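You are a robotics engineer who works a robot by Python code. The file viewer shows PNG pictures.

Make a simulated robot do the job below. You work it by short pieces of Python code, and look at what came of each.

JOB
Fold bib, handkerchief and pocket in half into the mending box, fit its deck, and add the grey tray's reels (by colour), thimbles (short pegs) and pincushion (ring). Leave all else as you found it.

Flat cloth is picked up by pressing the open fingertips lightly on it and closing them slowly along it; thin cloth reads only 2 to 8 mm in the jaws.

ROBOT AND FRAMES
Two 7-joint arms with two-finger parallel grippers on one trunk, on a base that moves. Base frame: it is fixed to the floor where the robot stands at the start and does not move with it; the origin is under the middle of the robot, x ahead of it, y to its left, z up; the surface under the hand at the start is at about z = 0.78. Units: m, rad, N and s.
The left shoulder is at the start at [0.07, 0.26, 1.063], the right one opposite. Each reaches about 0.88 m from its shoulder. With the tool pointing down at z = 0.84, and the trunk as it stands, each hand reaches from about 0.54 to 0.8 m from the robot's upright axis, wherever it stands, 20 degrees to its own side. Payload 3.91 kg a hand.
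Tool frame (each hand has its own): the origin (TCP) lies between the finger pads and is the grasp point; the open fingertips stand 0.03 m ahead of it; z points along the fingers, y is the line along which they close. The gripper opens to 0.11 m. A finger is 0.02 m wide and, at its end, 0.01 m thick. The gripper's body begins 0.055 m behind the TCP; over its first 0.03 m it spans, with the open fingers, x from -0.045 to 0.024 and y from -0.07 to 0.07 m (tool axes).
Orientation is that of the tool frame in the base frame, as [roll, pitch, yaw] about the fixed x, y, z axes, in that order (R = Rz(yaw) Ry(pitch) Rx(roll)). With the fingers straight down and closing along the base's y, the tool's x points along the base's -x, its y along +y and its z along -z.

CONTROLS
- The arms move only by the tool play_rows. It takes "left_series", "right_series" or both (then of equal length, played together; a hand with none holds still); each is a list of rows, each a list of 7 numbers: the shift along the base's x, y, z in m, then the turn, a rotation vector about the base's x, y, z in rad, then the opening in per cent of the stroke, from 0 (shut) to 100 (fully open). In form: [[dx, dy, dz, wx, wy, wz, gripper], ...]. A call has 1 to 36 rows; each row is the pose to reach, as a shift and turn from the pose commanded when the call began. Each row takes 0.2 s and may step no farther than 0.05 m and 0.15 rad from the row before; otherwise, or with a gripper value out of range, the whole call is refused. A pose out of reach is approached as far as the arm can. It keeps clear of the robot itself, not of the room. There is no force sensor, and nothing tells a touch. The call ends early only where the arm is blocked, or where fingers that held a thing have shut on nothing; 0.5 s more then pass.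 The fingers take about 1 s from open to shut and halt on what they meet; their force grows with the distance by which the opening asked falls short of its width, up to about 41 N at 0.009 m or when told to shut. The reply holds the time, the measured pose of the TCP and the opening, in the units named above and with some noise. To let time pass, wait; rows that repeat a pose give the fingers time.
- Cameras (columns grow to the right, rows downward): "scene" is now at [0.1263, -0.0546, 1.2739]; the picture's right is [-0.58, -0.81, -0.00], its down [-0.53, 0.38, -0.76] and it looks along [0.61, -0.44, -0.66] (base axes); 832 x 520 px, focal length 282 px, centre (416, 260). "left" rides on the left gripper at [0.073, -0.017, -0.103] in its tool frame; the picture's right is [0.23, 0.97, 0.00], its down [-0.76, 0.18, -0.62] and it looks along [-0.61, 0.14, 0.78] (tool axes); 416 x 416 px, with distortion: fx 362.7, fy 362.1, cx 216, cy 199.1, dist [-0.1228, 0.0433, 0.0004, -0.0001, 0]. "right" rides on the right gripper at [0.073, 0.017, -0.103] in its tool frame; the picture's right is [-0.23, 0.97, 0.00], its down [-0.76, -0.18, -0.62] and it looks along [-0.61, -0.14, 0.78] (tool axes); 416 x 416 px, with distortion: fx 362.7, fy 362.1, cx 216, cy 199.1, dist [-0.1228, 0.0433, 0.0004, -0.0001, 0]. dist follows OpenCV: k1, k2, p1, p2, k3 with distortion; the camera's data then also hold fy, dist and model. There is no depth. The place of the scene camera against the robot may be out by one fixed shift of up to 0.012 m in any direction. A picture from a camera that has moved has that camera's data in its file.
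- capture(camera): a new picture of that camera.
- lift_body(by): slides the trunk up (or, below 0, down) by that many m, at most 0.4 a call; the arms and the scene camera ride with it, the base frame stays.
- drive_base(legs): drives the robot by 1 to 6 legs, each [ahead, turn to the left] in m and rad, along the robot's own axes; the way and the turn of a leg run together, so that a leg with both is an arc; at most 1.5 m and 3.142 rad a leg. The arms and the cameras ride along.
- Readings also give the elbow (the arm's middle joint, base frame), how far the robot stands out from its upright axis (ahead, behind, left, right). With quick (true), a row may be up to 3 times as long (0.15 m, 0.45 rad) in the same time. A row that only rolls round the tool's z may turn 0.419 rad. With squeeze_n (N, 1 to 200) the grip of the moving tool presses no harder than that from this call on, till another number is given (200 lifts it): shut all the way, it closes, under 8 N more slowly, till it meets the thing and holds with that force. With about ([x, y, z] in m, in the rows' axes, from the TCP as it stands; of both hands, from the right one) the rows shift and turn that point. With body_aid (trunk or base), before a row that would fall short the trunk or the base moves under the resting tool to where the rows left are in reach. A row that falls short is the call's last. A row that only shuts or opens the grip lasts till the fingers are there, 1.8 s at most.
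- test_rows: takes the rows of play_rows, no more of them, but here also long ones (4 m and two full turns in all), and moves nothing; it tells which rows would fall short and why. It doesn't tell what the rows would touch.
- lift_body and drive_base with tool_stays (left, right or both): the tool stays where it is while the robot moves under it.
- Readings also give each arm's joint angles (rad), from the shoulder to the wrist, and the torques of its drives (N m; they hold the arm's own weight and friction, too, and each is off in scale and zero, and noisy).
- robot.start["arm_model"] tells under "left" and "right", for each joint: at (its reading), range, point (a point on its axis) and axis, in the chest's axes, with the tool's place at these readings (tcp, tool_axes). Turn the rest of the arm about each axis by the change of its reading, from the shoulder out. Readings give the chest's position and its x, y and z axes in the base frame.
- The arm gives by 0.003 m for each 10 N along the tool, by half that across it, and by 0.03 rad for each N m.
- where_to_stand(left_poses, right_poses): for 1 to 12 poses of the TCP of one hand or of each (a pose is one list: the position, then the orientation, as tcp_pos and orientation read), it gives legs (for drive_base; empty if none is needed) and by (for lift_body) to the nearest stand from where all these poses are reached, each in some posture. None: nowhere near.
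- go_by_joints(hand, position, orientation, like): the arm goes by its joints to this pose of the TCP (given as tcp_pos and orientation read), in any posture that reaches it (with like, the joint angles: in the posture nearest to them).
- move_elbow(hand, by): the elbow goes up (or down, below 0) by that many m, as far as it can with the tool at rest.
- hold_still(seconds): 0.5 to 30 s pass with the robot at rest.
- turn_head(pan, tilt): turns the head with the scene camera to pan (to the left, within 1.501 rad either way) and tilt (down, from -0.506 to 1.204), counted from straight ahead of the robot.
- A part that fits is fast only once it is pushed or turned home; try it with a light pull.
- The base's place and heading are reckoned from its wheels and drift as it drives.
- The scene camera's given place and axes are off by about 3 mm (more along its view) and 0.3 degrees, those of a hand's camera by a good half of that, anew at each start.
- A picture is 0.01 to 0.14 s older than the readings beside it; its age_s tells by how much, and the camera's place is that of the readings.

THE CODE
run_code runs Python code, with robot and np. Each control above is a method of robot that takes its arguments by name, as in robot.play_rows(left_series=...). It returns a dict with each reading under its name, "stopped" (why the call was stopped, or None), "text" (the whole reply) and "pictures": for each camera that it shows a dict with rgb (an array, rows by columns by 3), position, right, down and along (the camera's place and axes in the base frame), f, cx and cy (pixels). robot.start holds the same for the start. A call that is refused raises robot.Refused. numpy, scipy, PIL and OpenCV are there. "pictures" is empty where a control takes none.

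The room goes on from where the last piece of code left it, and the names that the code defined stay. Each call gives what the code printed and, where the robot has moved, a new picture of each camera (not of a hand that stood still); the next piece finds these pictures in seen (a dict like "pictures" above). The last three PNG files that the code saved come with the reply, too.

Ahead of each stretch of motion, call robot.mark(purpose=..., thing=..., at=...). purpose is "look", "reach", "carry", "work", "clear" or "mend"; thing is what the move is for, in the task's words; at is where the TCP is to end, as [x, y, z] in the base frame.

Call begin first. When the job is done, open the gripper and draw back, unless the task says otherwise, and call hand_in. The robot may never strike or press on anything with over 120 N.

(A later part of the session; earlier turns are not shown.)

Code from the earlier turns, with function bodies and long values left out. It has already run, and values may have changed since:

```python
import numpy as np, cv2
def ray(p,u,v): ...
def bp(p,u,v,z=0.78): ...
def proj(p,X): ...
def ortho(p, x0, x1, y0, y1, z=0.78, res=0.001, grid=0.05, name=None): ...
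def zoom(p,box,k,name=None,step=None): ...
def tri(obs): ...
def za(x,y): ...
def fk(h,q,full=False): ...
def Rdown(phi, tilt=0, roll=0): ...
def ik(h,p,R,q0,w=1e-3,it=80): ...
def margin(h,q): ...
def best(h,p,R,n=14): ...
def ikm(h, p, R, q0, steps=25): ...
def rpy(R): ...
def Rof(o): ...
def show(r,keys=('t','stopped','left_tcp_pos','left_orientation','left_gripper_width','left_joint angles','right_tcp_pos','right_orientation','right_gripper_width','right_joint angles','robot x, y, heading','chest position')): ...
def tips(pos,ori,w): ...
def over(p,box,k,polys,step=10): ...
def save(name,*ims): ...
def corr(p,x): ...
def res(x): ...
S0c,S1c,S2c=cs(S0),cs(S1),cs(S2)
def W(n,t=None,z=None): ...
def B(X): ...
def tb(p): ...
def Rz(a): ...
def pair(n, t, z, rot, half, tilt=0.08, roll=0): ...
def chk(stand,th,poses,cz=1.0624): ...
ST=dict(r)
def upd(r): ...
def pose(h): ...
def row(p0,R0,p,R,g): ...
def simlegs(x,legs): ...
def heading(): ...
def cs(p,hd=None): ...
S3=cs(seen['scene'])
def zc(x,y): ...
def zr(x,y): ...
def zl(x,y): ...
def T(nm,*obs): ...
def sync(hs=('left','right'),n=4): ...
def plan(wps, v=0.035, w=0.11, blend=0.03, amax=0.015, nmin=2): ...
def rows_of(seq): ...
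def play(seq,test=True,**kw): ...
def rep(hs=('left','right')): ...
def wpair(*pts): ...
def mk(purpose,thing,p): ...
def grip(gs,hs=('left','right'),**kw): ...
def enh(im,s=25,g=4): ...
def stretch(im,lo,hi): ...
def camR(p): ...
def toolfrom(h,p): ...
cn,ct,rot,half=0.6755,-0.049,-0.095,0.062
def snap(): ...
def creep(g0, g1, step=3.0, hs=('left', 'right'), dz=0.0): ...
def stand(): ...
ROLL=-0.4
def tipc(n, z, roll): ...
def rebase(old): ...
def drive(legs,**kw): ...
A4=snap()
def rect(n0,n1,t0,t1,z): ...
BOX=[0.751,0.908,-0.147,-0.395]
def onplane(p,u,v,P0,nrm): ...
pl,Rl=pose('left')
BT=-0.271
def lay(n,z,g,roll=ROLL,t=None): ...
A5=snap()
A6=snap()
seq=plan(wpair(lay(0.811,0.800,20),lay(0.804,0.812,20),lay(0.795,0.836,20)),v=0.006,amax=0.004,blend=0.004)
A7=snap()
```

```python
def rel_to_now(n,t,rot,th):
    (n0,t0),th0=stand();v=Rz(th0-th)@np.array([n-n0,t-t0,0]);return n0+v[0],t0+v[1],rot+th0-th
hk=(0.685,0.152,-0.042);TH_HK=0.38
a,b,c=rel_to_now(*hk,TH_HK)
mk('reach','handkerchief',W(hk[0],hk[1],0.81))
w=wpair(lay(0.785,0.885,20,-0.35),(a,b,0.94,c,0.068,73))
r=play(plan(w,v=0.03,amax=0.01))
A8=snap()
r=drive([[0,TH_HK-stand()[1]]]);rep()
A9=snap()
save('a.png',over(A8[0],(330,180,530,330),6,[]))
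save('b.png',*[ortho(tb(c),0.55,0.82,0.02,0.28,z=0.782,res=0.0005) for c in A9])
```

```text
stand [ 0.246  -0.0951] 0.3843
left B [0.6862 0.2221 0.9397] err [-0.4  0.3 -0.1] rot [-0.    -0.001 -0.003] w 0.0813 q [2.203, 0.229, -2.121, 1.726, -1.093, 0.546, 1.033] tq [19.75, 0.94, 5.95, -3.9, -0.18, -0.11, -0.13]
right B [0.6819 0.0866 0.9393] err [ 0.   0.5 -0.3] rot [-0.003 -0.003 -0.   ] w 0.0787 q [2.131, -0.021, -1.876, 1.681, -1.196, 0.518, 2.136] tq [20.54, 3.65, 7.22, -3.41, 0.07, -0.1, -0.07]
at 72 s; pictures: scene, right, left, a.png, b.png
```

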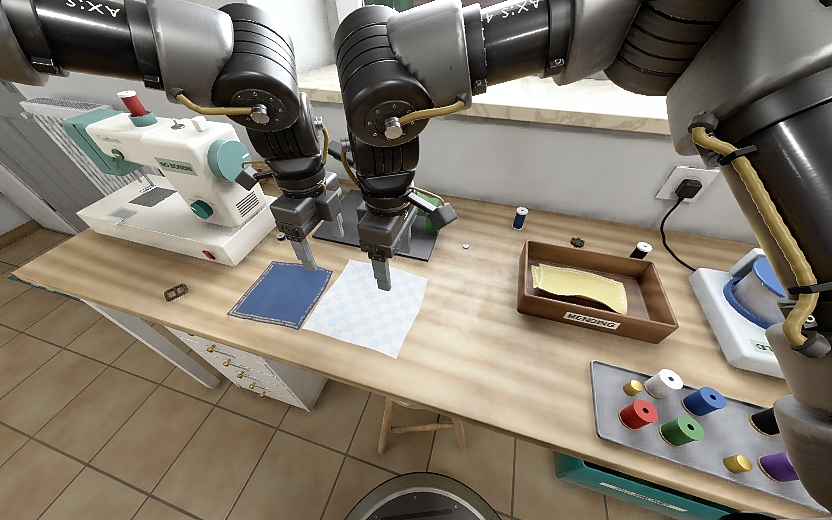

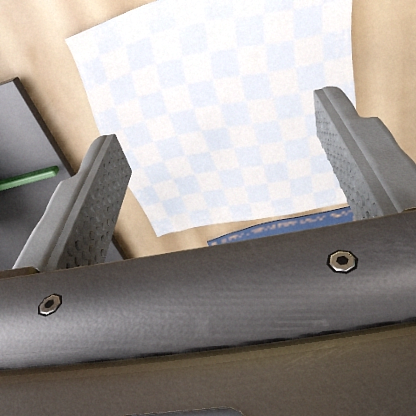

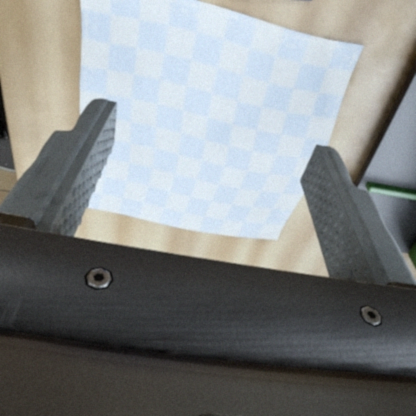

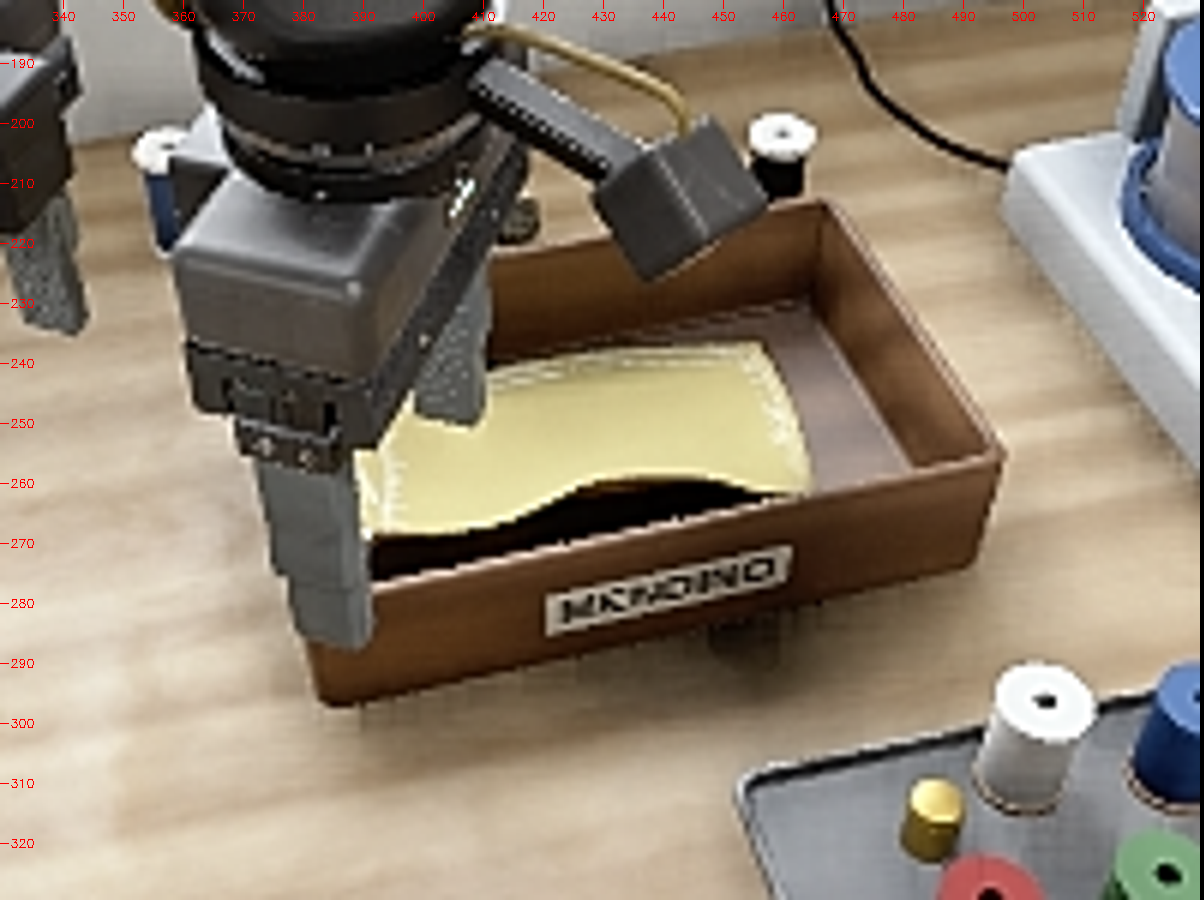

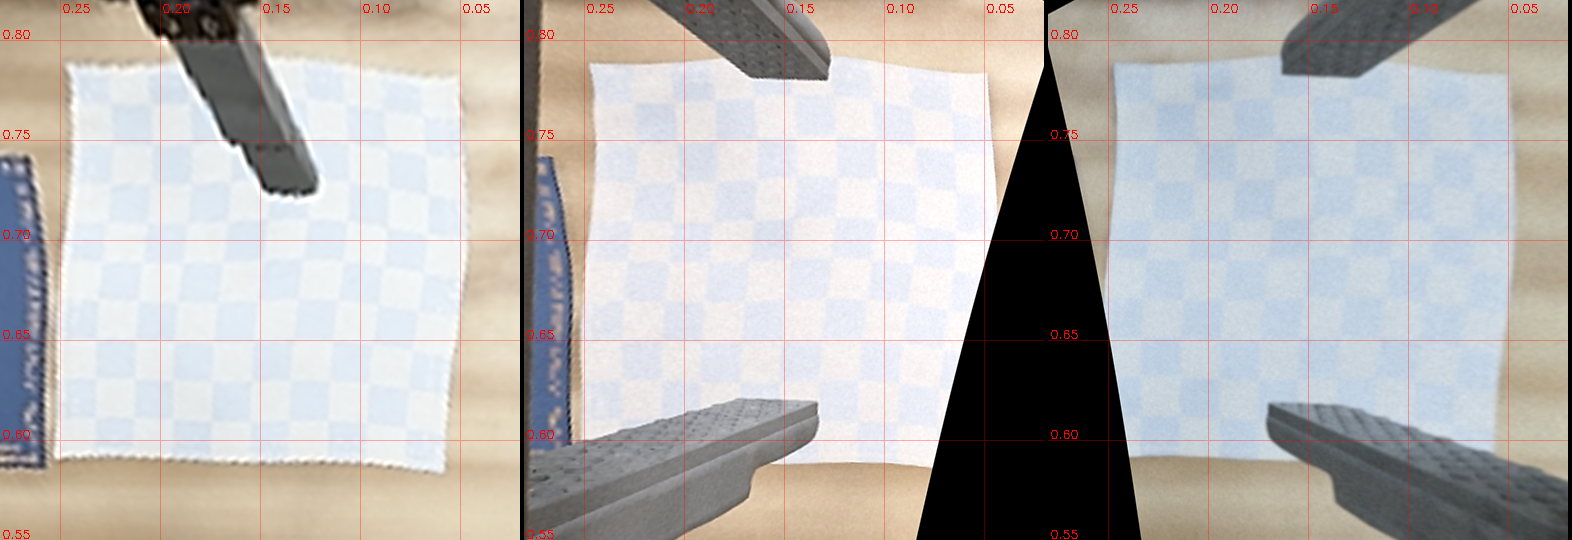

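```python
cn,ct,rot,half=0.6885,0.150,-0.04,0.070
mk('reach','handkerchief',W(cn,ct,0.8095))
s1=plan(wpair((cn,ct,0.86,rot,half,73),(cn,ct,0.8092,rot,half,73)),v=0.025,amax=0.004,blend=0.01)
r=play(s1);rep()
mk('work','handkerchief',W(cn,ct,0.8095))
r=grip([68,63,58,53,48,43]);rep();print(r['t'])
A1=snap()
save('b.png',*[ortho(tb(c),0.55,0.82,0.02,0.28,z=0.782,res=0.0005) for c in A1])
zoom(A9[0],(500,220,700,360),7,'a.png',20);
```

```text
left B [0.6905 0.2205 0.8111] err [-0.8  0.6  1.9] rot [ 0.002 -0.001 -0.002] w 0.0785 q [1.957, 0.201, -2.189, 1.717, -0.991, 0.3, 1.059] tq [19.2, 0.62, 5.59, -1.7, 0.11, -0.23, -0.13]
right B [0.6849 0.0809 0.811 ] err [-0.8  0.9  1.8] rot [-0.002 -0.001  0.002] w 0.0787 q [1.892, -0.037, -1.993, 1.709, -1.101, 0.26, 2.161] tq [20.2, 1.72, 6.62, -1.99, 0.03, -0.06, -0.07]
left B [0.6908 0.2202 0.8111] err [-0.5  0.3  1.9] rot [ 0.003 -0.002 -0.002] w 0.0471 q [1.957, 0.199, -2.189, 1.717, -0.993, 0.3, 1.059] tq [19.28, 0.53, 5.54, -2.09, 0.0, -0.32, -0.15]
right B [0.6846 0.0811 0.8109] err [-1.1  1.   1.7] rot [ 0.002 -0.     0.002] w 0.0469 q [1.892, -0.035, -1.991, 1.71, -1.101, 0.258, 2.161] tq [20.56, 1.36, 6.18, -2.08, -0.22, -0.1, -0.13]
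81.9
at 82 s; pictures: scene, right, left, b.png, a.png
```

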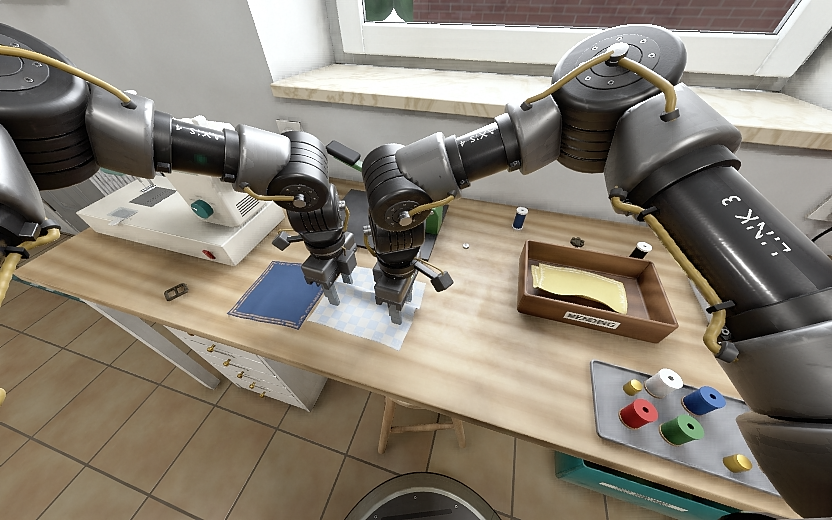

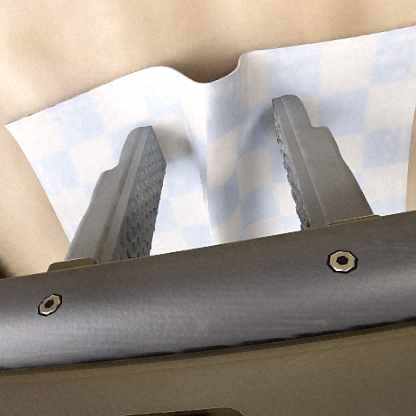

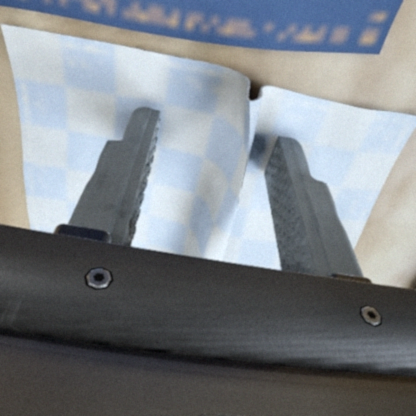

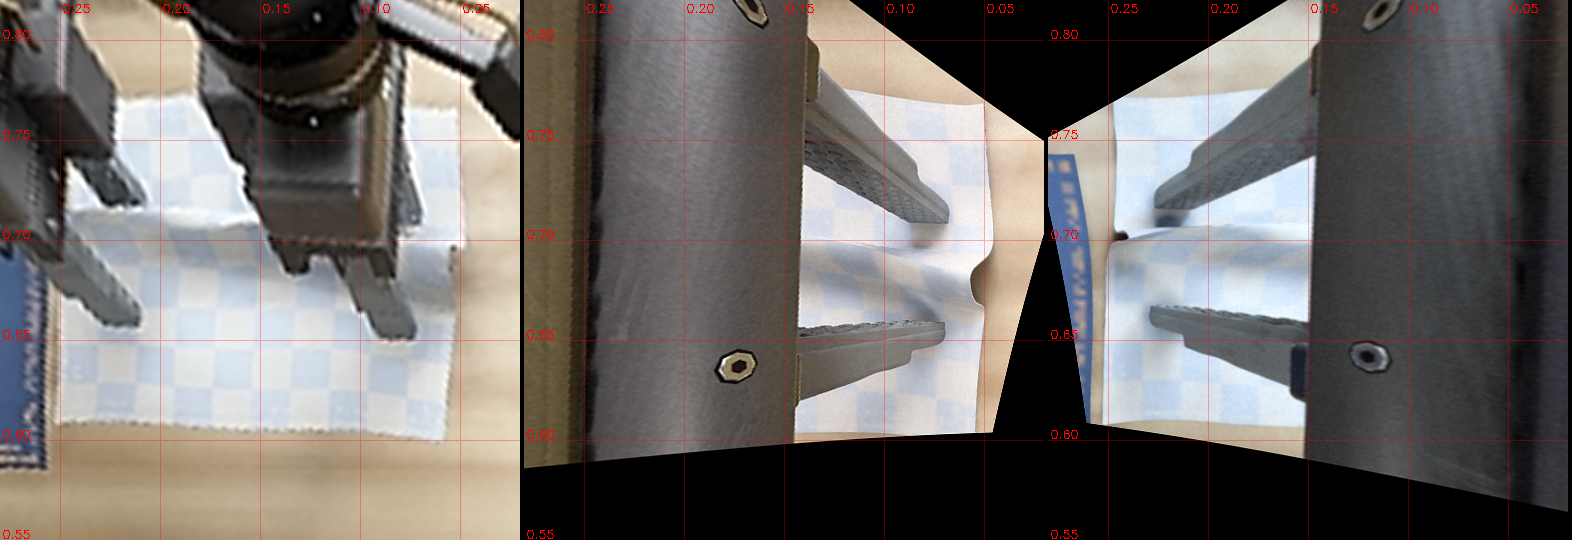

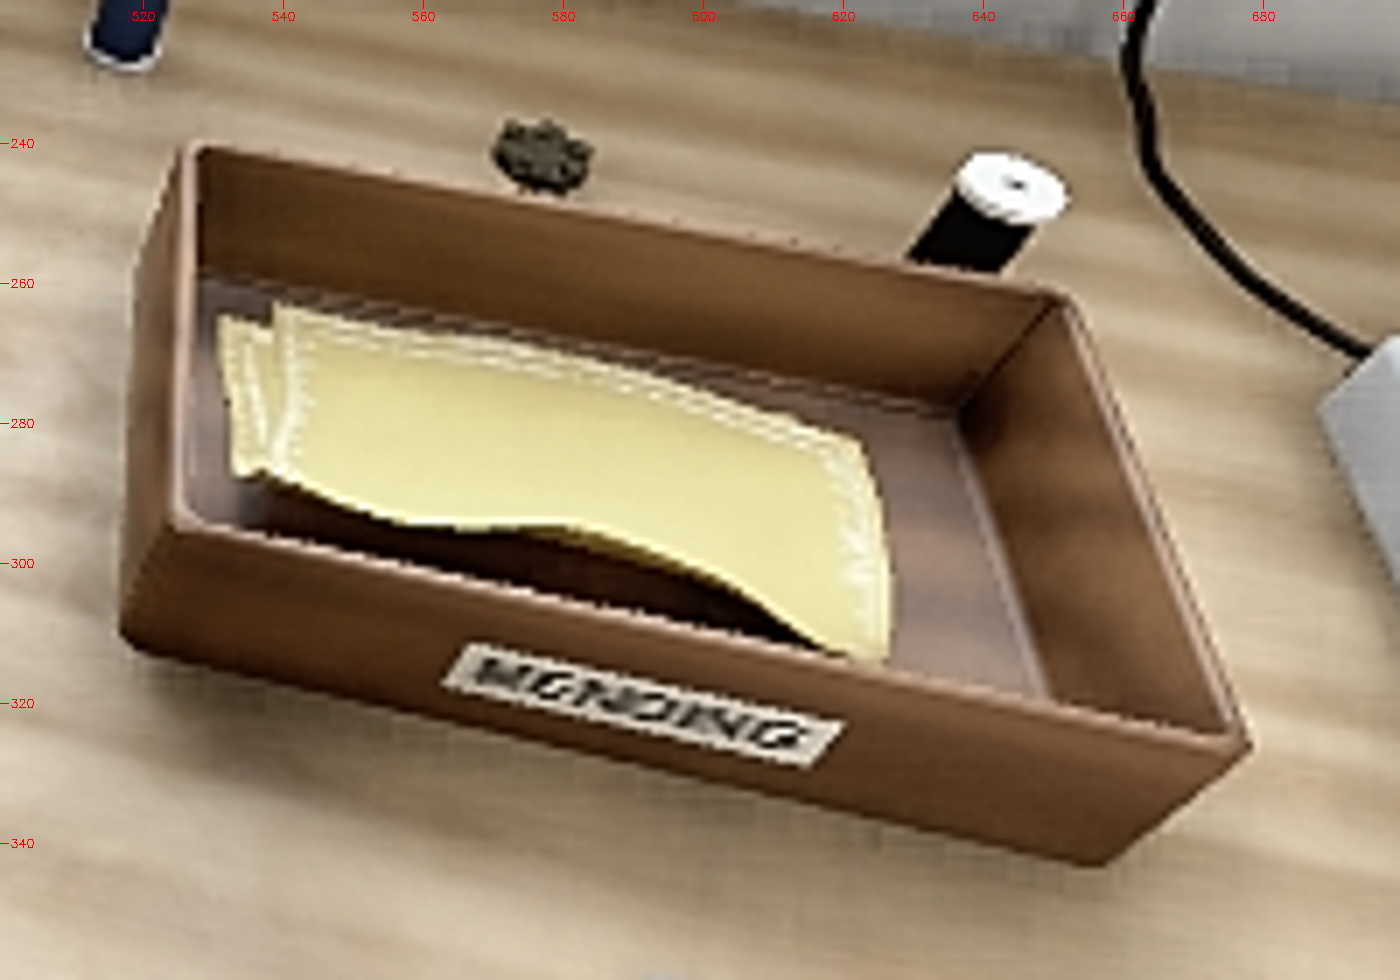

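```python
r=grip([36,29,22,15,0]);rep()
A2=snap()
save('b.png',*[ortho(tb(c),0.55,0.82,0.02,0.28,z=0.782,res=0.0005) for c in A2])
if min(ST['left_gripper_width'],ST['right_gripper_width'])>0.0008:
    mk('carry','handkerchief',W(cn,ct,0.96))
    r=play(plan(wpair((cn,ct,0.90,rot,half,0),(cn+0.005,ct-0.03,0.96,0.1,half,0)),v=0.016,amax=0.006,blend=0.03));rep()
    A3=snap()
    zoom(A3[0],(260,200,460,350),6,'a.png',20);
```

```text
left B [0.69   0.2201 0.8111] err [-1.3  0.2  1.9] rot [ 0.002 -0.005 -0.004] w 0.007 q [1.958, 0.202, -2.187, 1.723, -0.991, 0.295, 1.063] tq [18.91, 0.3, 5.65, -1.9, 0.13, -0.22, -0.14]
right B [0.6856 0.0815 0.811 ] err [-0.1  1.4  1.8] rot [-0.001 -0.003  0.002] w 0.0021 q [1.892, -0.035, -1.991, 1.707, -1.103, 0.258, 2.157] tq [20.62, 1.57, 6.23, -1.94, 0.03, -0.07, -0.09]
left B [0.6855 0.1906 0.9605] err [-1.   0.9  0.5] rot [-0.001 -0.003 -0.001] w 0.007 q [2.215, 0.187, -2.035, 1.714, -1.15, 0.576, 1.22] tq [18.77, 1.2, 5.96, -3.92, -0.14, -0.21, -0.16]
right B [0.7004 0.0515 0.9597] err [-0.1  1.2 -0.3] rot [-0.003 -0.005 -0.004] w 0.0021 q [2.185, 0.077, -1.897, 1.747, -1.194, 0.552, 1.962] tq [20.96, 2.37, 6.77, -3.91, -0.1, -0.06, -0.03]
at 92 s; pictures: scene, right, left, b.png, a.png
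```

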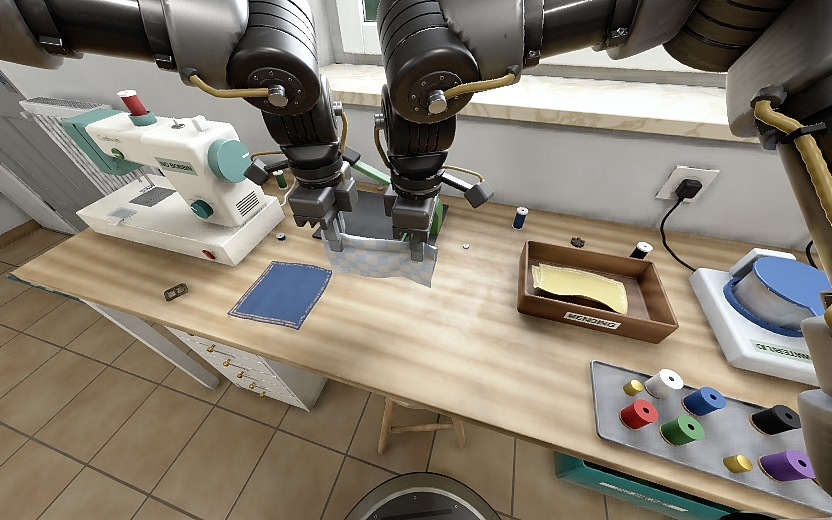

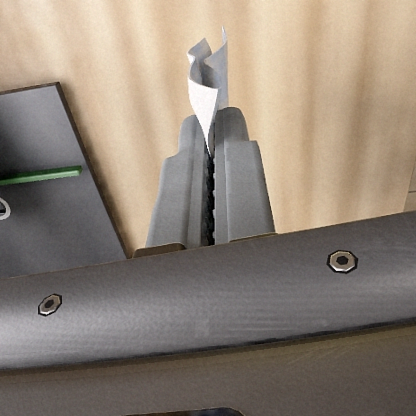

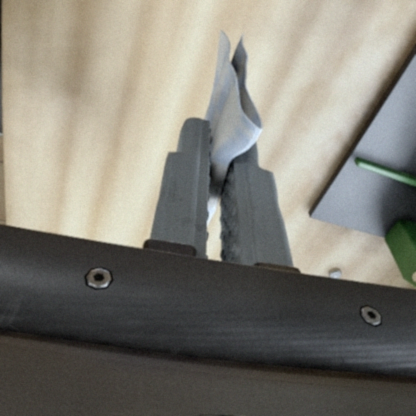

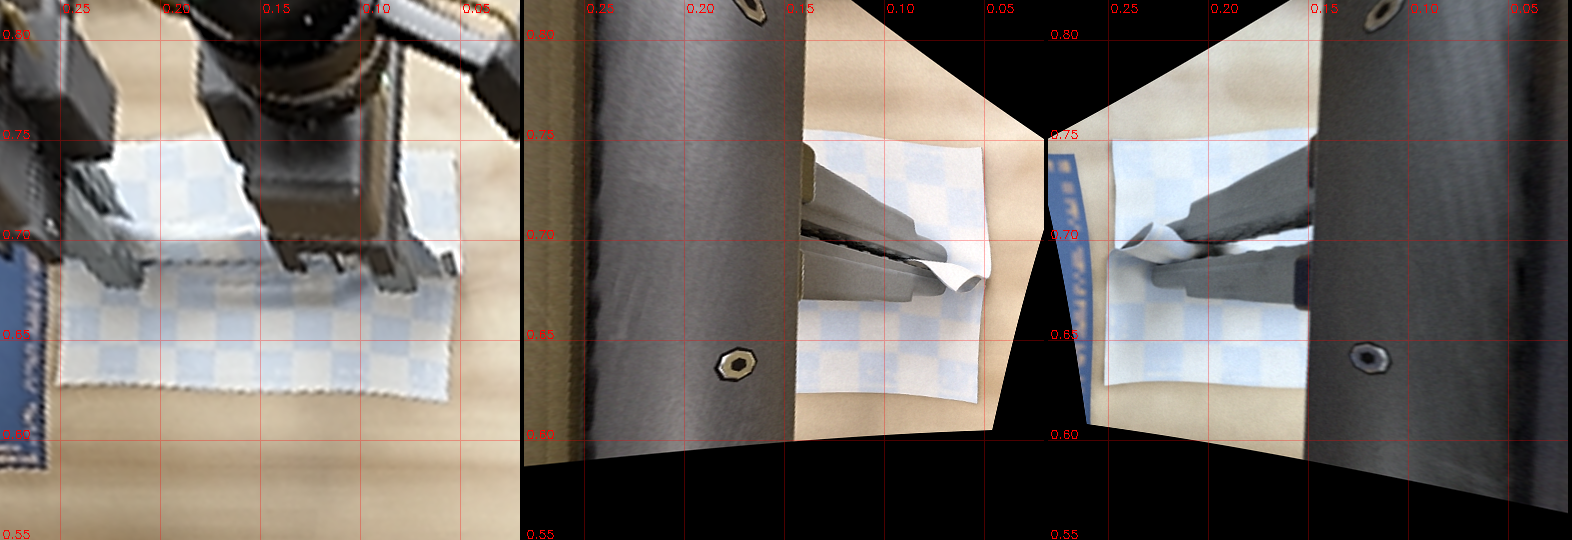

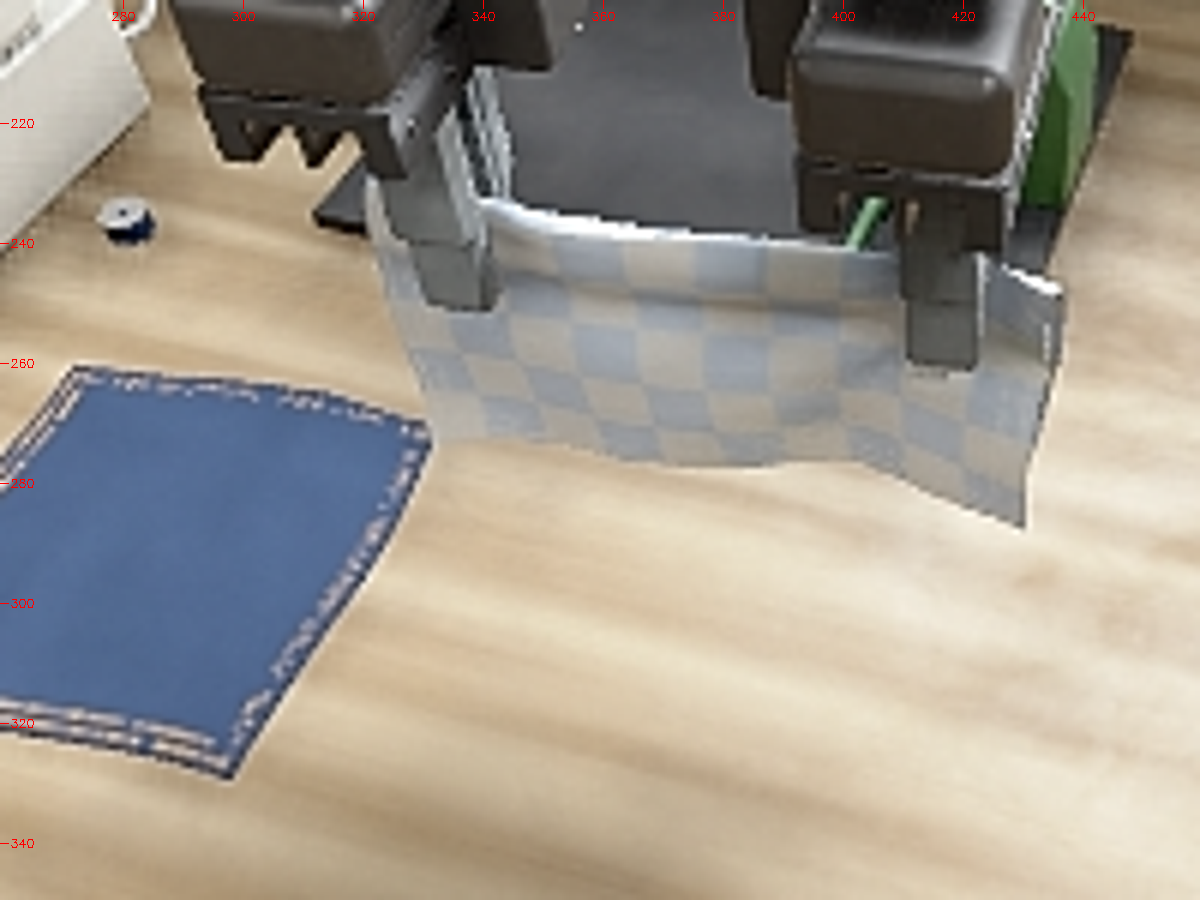

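```python
mk('carry','handkerchief',W(0.85,BT,0.91))
r=drive([[0,-0.17-stand()[1]]])
A4=snap()
r=play(plan(wpair(lay(0.80,0.935,0,-0.25),lay(0.862,0.915,0),lay(0.868,0.878,0)),v=0.02,amax=0.006,blend=0.025));rep()
A5=snap()
save('a.png',over(A5[0],(330,180,530,330),6,[rect(*BOX,0.84)]))
save('b.png',*[over(c,(0,0,416,280),2,[rect(*BOX,0.84)],50) for c in A4[1:]])
```

```text
stand [ 0.2459 -0.094 ] -0.1561
left B [ 0.8558 -0.2008  0.9056] err [-0.5  0.2 -0. ] rot [-0.001 -0.003 -0.002] w 0.0068 q [2.049, -0.162, -2.101, 1.337, -1.117, 0.195, 1.66] tq [21.19, 5.2, 5.26, -3.77, -0.21, -0.56, -0.14]
right B [ 0.856  -0.3407  0.9056] err [-0.3  0.3 -0. ] rot [-0.004 -0.002 -0.003] w 0.0021 q [2.068, 0.29, -2.147, 1.609, -0.963, 0.089, 1.176] tq [23.56, 0.01, 6.86, -4.02, 0.34, -0.32, -0.14]
at 99 s; pictures: scene, right, left, a.png, b.png
```

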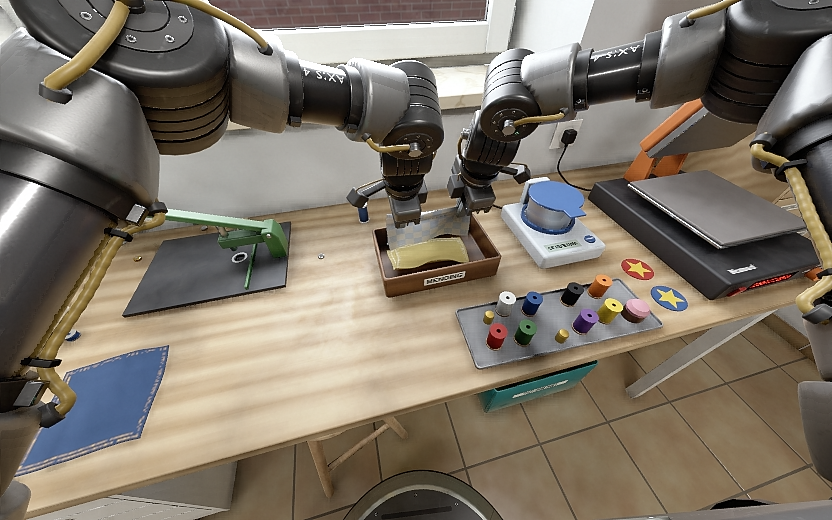

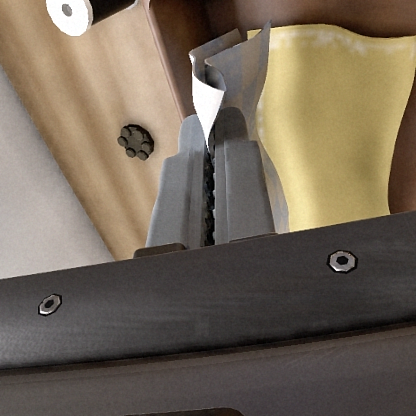

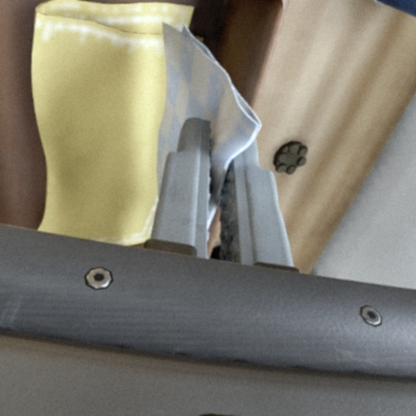

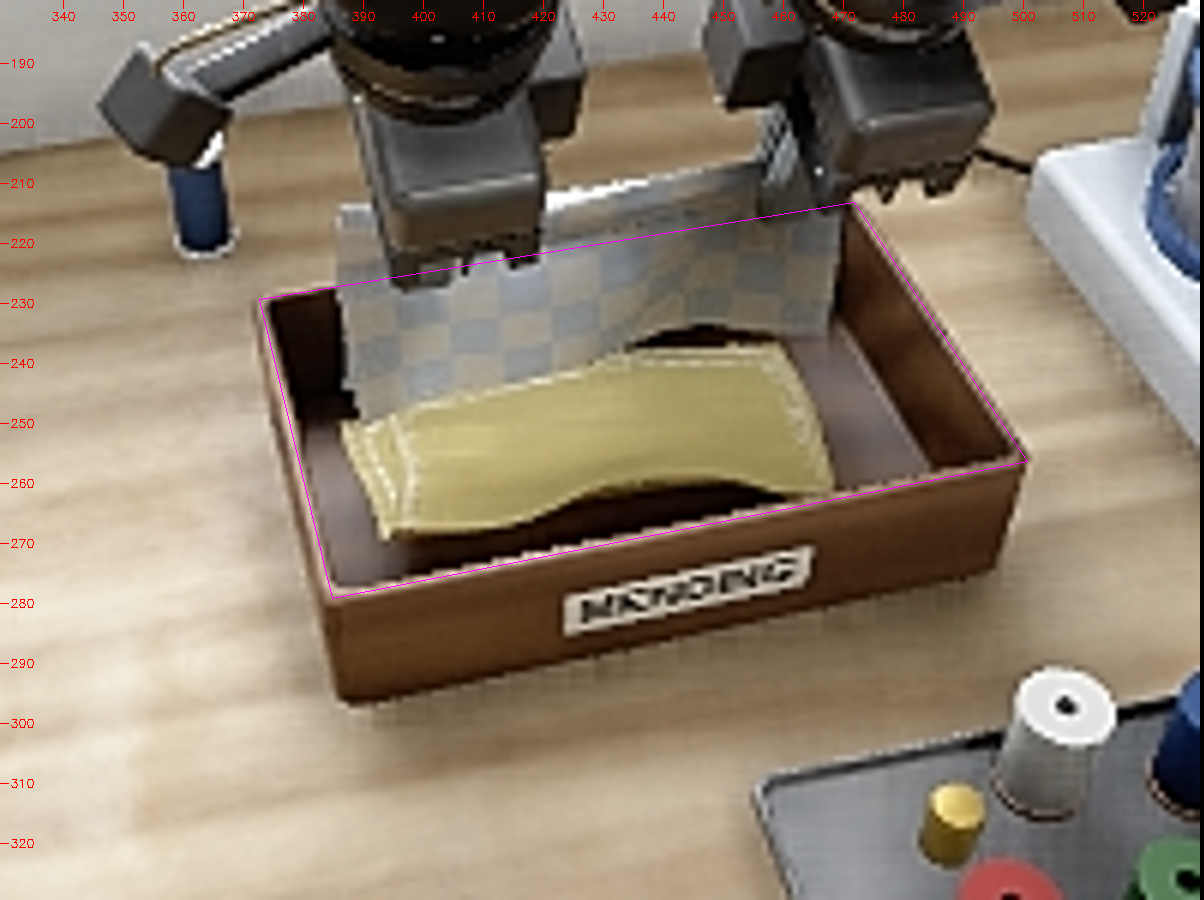

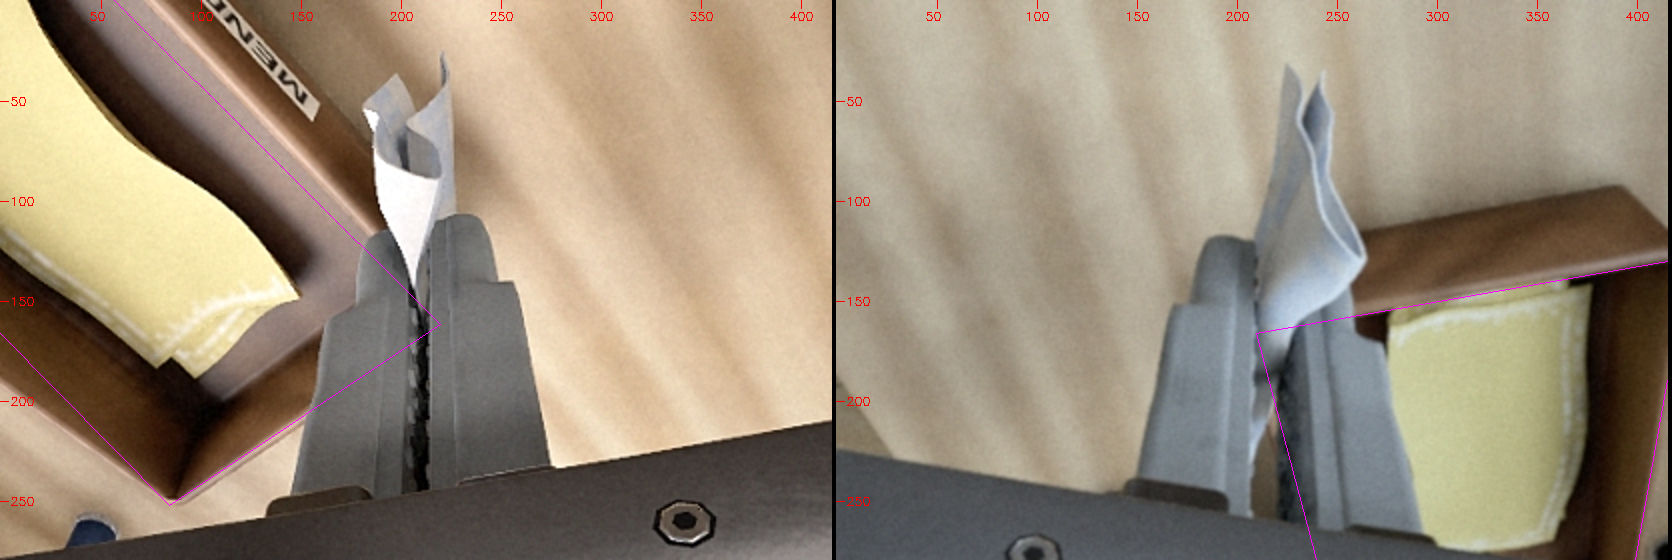

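```python
def z6(x,y): return (330+x/6-0.5,180+y/6-0.5)
def z7(x,y): return (500+x/7-0.5,220+y/7-0.5)
T('top hem L',(A4[1],78,181),(A9[0],*z7(275,303)),(A8[0],*z6(356,402)) )
T('low hem L',(A4[1],97,188),(A9[0],*z7(219,316)),(A5[0],*z6(343,424)),(A5[2],195,7))
T('top hem R',(A9[0],*z7(858,438)),(A5[0],*z6(783,342)))
T('fold L',(A4[1],149,148.5),(A9[0],*z7(266,473)),(A5[0],*z6(392,530)),(A5[2],35,14))
save('a.png',*[ortho(tb(c),0.73,0.93,-0.41,-0.13,z=0.795,res=0.0005) for c in (A5[0],A5[1],A5[2])])
save('b.png',*[ortho(tb(c),0.73,0.93,-0.41,-0.13,z=0.795,res=0.0005) for c in (A9[0],A4[1],A4[2])])
```

```text
top hem L [ 0.8915 -0.1875  0.7895] [[-1.0, 1.5], [0.7, 0.1], [-0.4, 0.8]]
low hem L [ 0.8857 -0.1701  0.7854] [[-1.1, 0.4], [0.4, -0.3], [-0.6, 0.7], [-1.0, 1.2]]
top hem R [ 0.8903 -0.3639  0.783 ] [[0.1, -0.6], [0.1, 0.5]]
fold L [ 0.8013 -0.1767  0.8083] [[-0.3, 0.4], [-0.0, -1.0], [0.5, 1.0], [-0.6, -0.5]]
at 99 s; pictures: a.png, b.png
```

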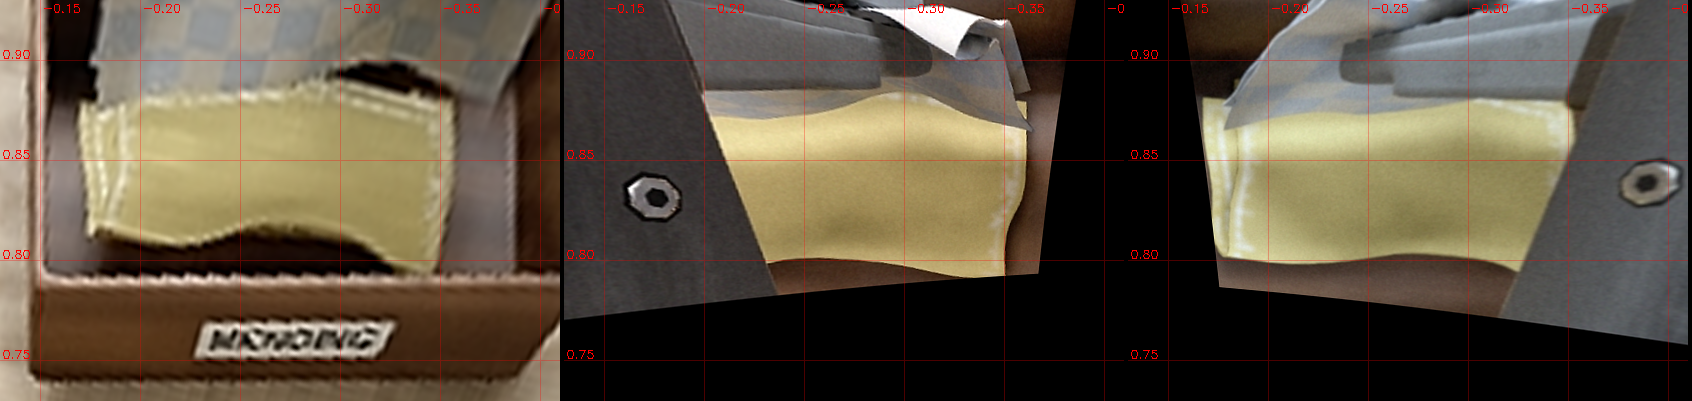

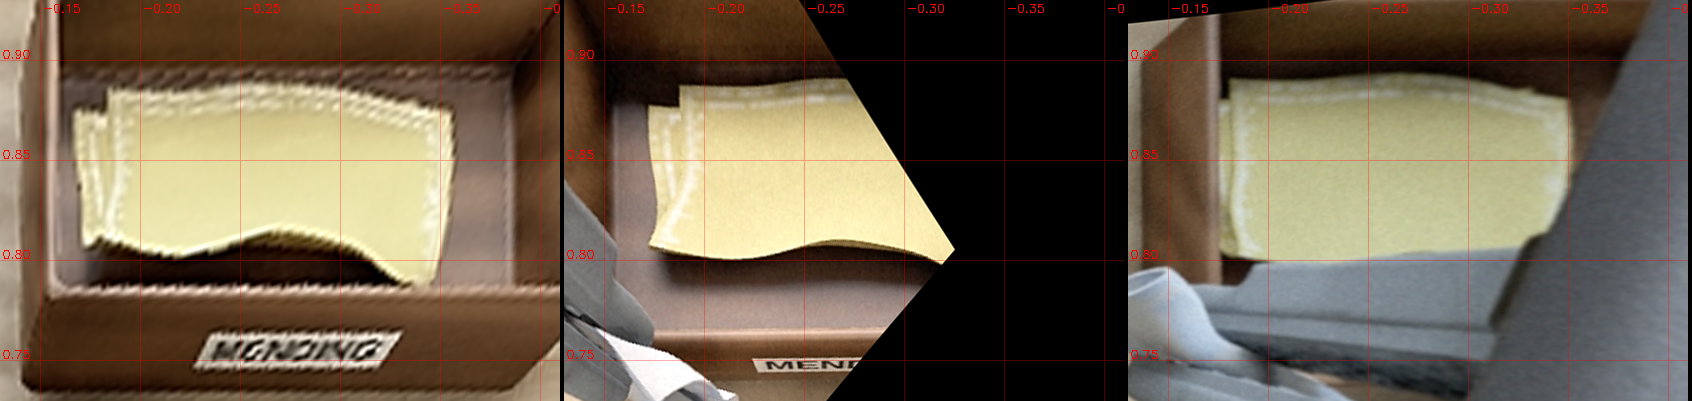

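```python
mk('work','handkerchief',W(0.80,BT,0.828))
r=play(plan(wpair(lay(0.864,0.857,0),lay(0.836,0.832,0),lay(0.816,0.812,0),lay(0.813,0.799,0)),v=0.008,amax=0.004,blend=0.01));rep()
A6=snap()
mk('clear','handkerchief',W(0.785,BT,0.865))
r=grip([20])
r=play(plan(wpair(lay(0.806,0.800,20,-0.36),lay(0.798,0.814,20,-0.33),lay(0.792,0.84,20,-0.33)),v=0.006,amax=0.004,blend=0.004));rep()
A7=snap()
save('a.png',over(A7[0],(330,180,530,330),6,[]))
save('b.png',*[zoom(c,(0,0,416,280),2) for c in A6[1:]])
```

```text
left B [ 0.8009 -0.201   0.8264] err [-0.4  0.  -0.2] rot [-0.001 -0.003 -0.002] w 0.0068 q [1.944, -0.178, -2.108, 1.548, -1.098, -0.003, 1.873] tq [20.45, 3.53, 5.7, -2.91, -0.34, -0.47, -0.15]
right B [ 0.8009 -0.3406  0.827 ] err [-0.4  0.4  0.4] rot [-0.003 -0.003 -0.003] w 0.0021 q [1.958, 0.347, -2.169, 1.848, -0.93, -0.159, 1.304] tq [22.73, -0.85, 6.87, -2.33, 0.16, -0.3, -0.17]
left B [ 0.7824 -0.2006  0.8683] err [ 0.1  0.4 -0.1] rot [ 0.002 -0.007  0.   ] w 0.0219 q [2.018, -0.15, -2.026, 1.58, -1.152, 0.12, 1.868] tq [19.9, 4.52, 6.05, -3.44, -0.3, -0.4, -0.19]
right B [ 0.7821 -0.3405  0.8679] err [-0.2  0.5 -0.5] rot [-0.004 -0.003 -0.003] w 0.022 q [2.046, 0.367, -2.122, 1.887, -1.009, -0.017, 1.332] tq [22.79, 0.11, 7.37, -3.12, 0.06, -0.28, -0.14]
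at 105 s; pictures: scene, right, left, a.png, b.png
```

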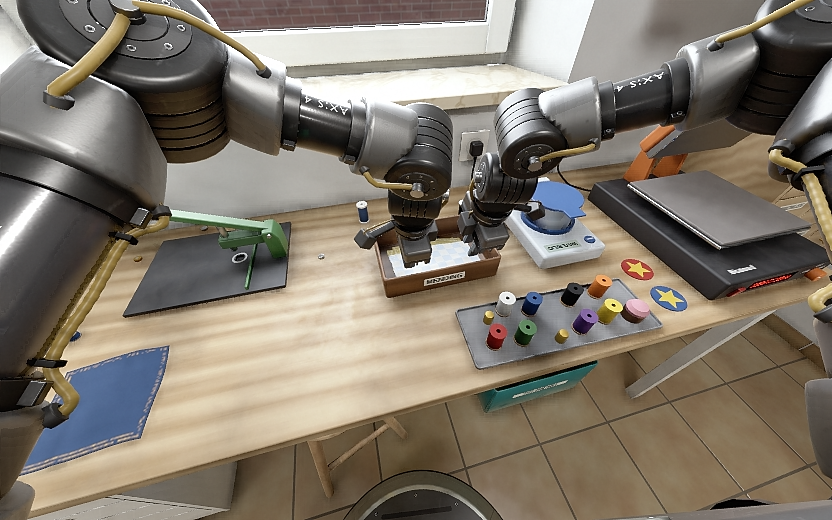

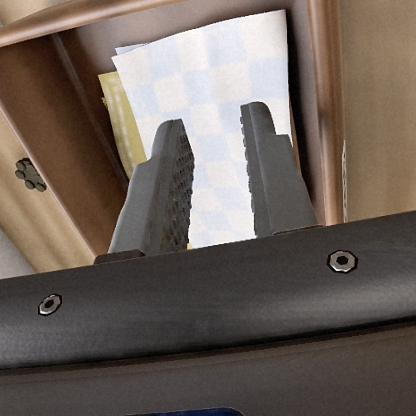

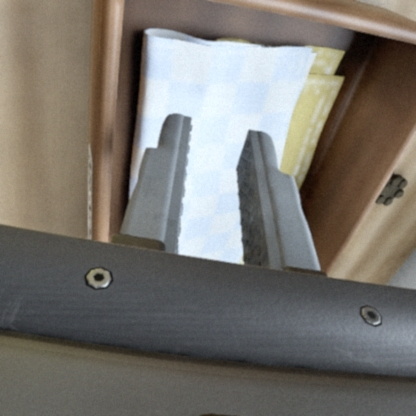

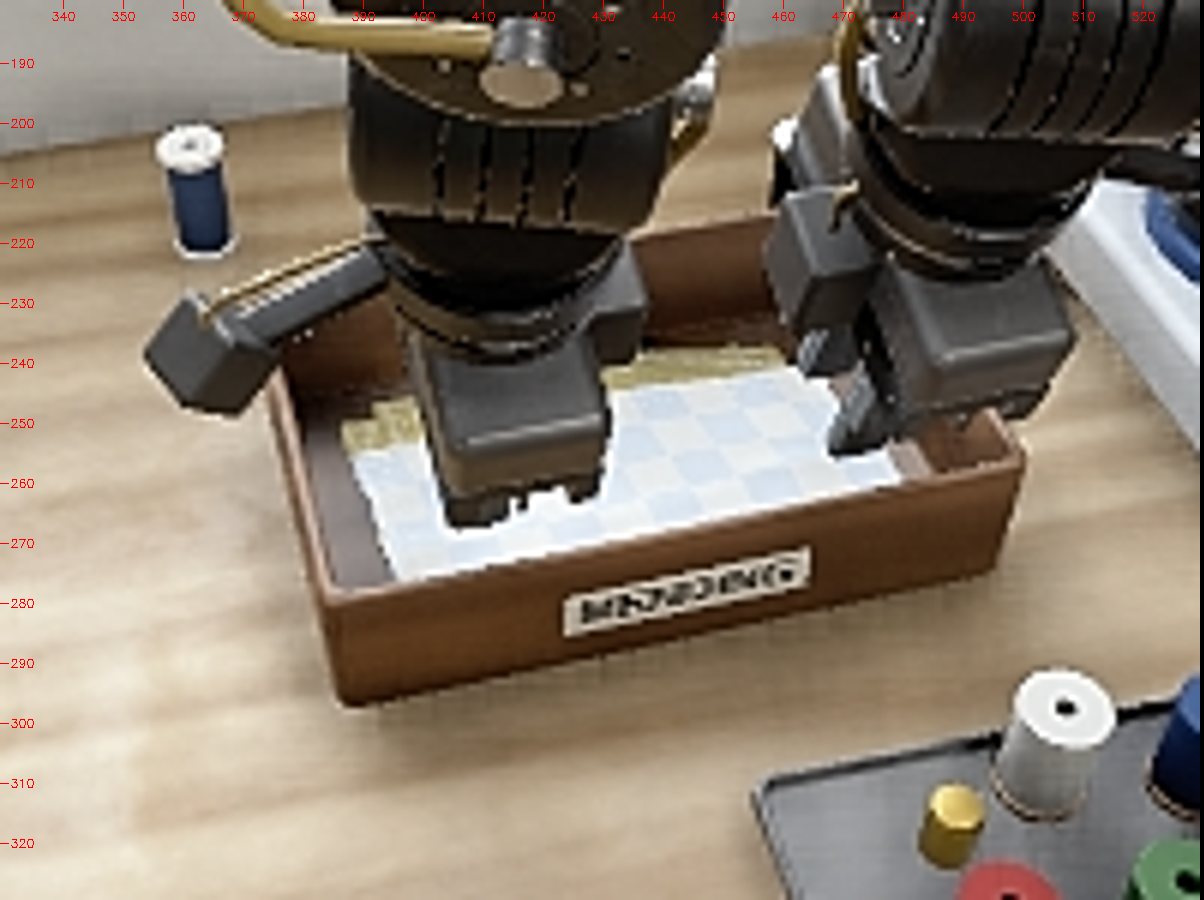

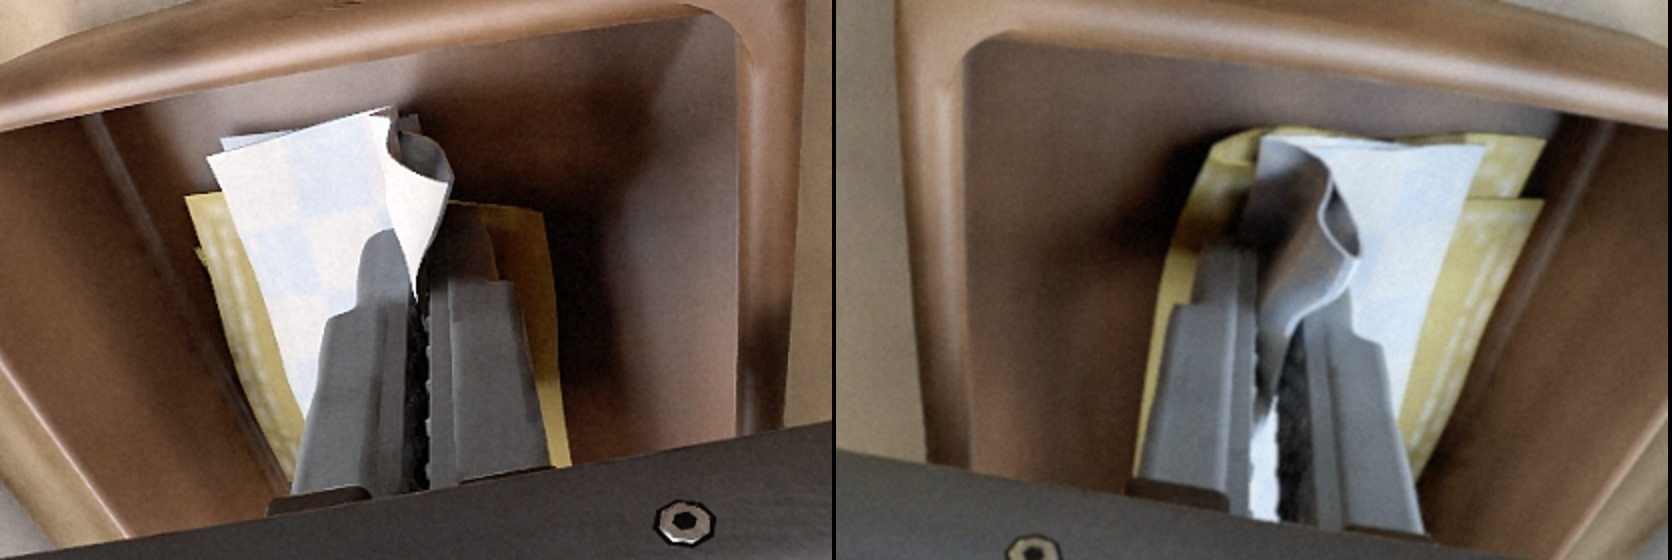

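```python
T('wheel',(S1c,118,196),(S2c,540,231),(A9[0],232,160))
T('base corner bot',(S1c,146,305),(S2c,496,305),(A9[0],234,266))
T('base corner top',(S1c,129,286),(S2c,498,288),(A9[0],226,252))
T('lever handle',(S1c,228,171),(S2c,628,249),(S3,209,177))
T('spool top',(S2c,489,178),(A9[0],126,94))
pk=(0.659,0.3385,0.045);TH_PK=0.68
a,b,c=rel_to_now(0.585,0.27,0.15,TH_PK)
print(a,b,c,[round(chk(stand()[0],TH_PK,pair(pk[0],pk[1],z,pk[2],0.055,0)),2) for z in(0.81,0.93)])
mk('reach','pocket',W(pk[0],pk[1],0.81))
w=wpair(lay(0.785,0.885,20,-0.3),(a,b,0.95,c,0.062,62))
r=play(plan(w,v=0.03,amax=0.01))
A8=snap()
r=drive([[0,TH_PK-stand()[1]]]);rep()
A10=snap()
save('a.png',over(A8[0],(330,180,530,330),6,[]))
save('b.png',*[ortho(tb(c),0.53,0.8,0.22,0.48,z=0.782,res=0.0005) for c in A10])
```

```text
wheel [0.7951 0.4674 0.9957] [[-1.3, -1.8], [-0.4, 1.4], [0.1, -0.0]]
base corner bot [0.6927 0.4948 0.7803] [[-1.2, -1.2], [-0.2, 1.2], [0.1, -0.1]]
base corner top [0.6963 0.4967 0.8326] [[0.2, 0.7], [0.5, 2.6], [-2.4, -3.5]]
lever handle [0.958  0.3069 0.9601] [[1.5, -0.3], [-1.1, 0.1], [-1.0, -0.3]]
spool top [0.8074 0.6665 1.0991] [[-0.1, 1.0], [-1.1, -1.8]]
0.7437430351133538 -0.10179827554151263 -0.6856702954492462 [np.float64(0.2), np.float64(0.19)]
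stand [ 0.2454 -0.0941] 0.6869
left B [0.572  0.334  0.9496] err [-0.3  0.  -0.2] rot [0.003 0.002 0.002] w 0.0669 q [2.213, 0.22, -2.096, 1.717, -1.122, 0.567, 0.932] tq [19.81, 1.51, 6.26, -3.53, -0.09, -0.24, -0.15]
right B [0.5915 0.2111 0.9495] err [-0.3 -0.2 -0.3] rot [-0.001 -0.002  0.003] w 0.0671 q [2.129, -0.037, -1.813, 1.676, -1.248, 0.524, 2.255] tq [20.51, 3.42, 6.96, -3.76, -0.1, 0.01, -0.08]
at 111 s; pictures: scene, right, left, a.png, b.png
```

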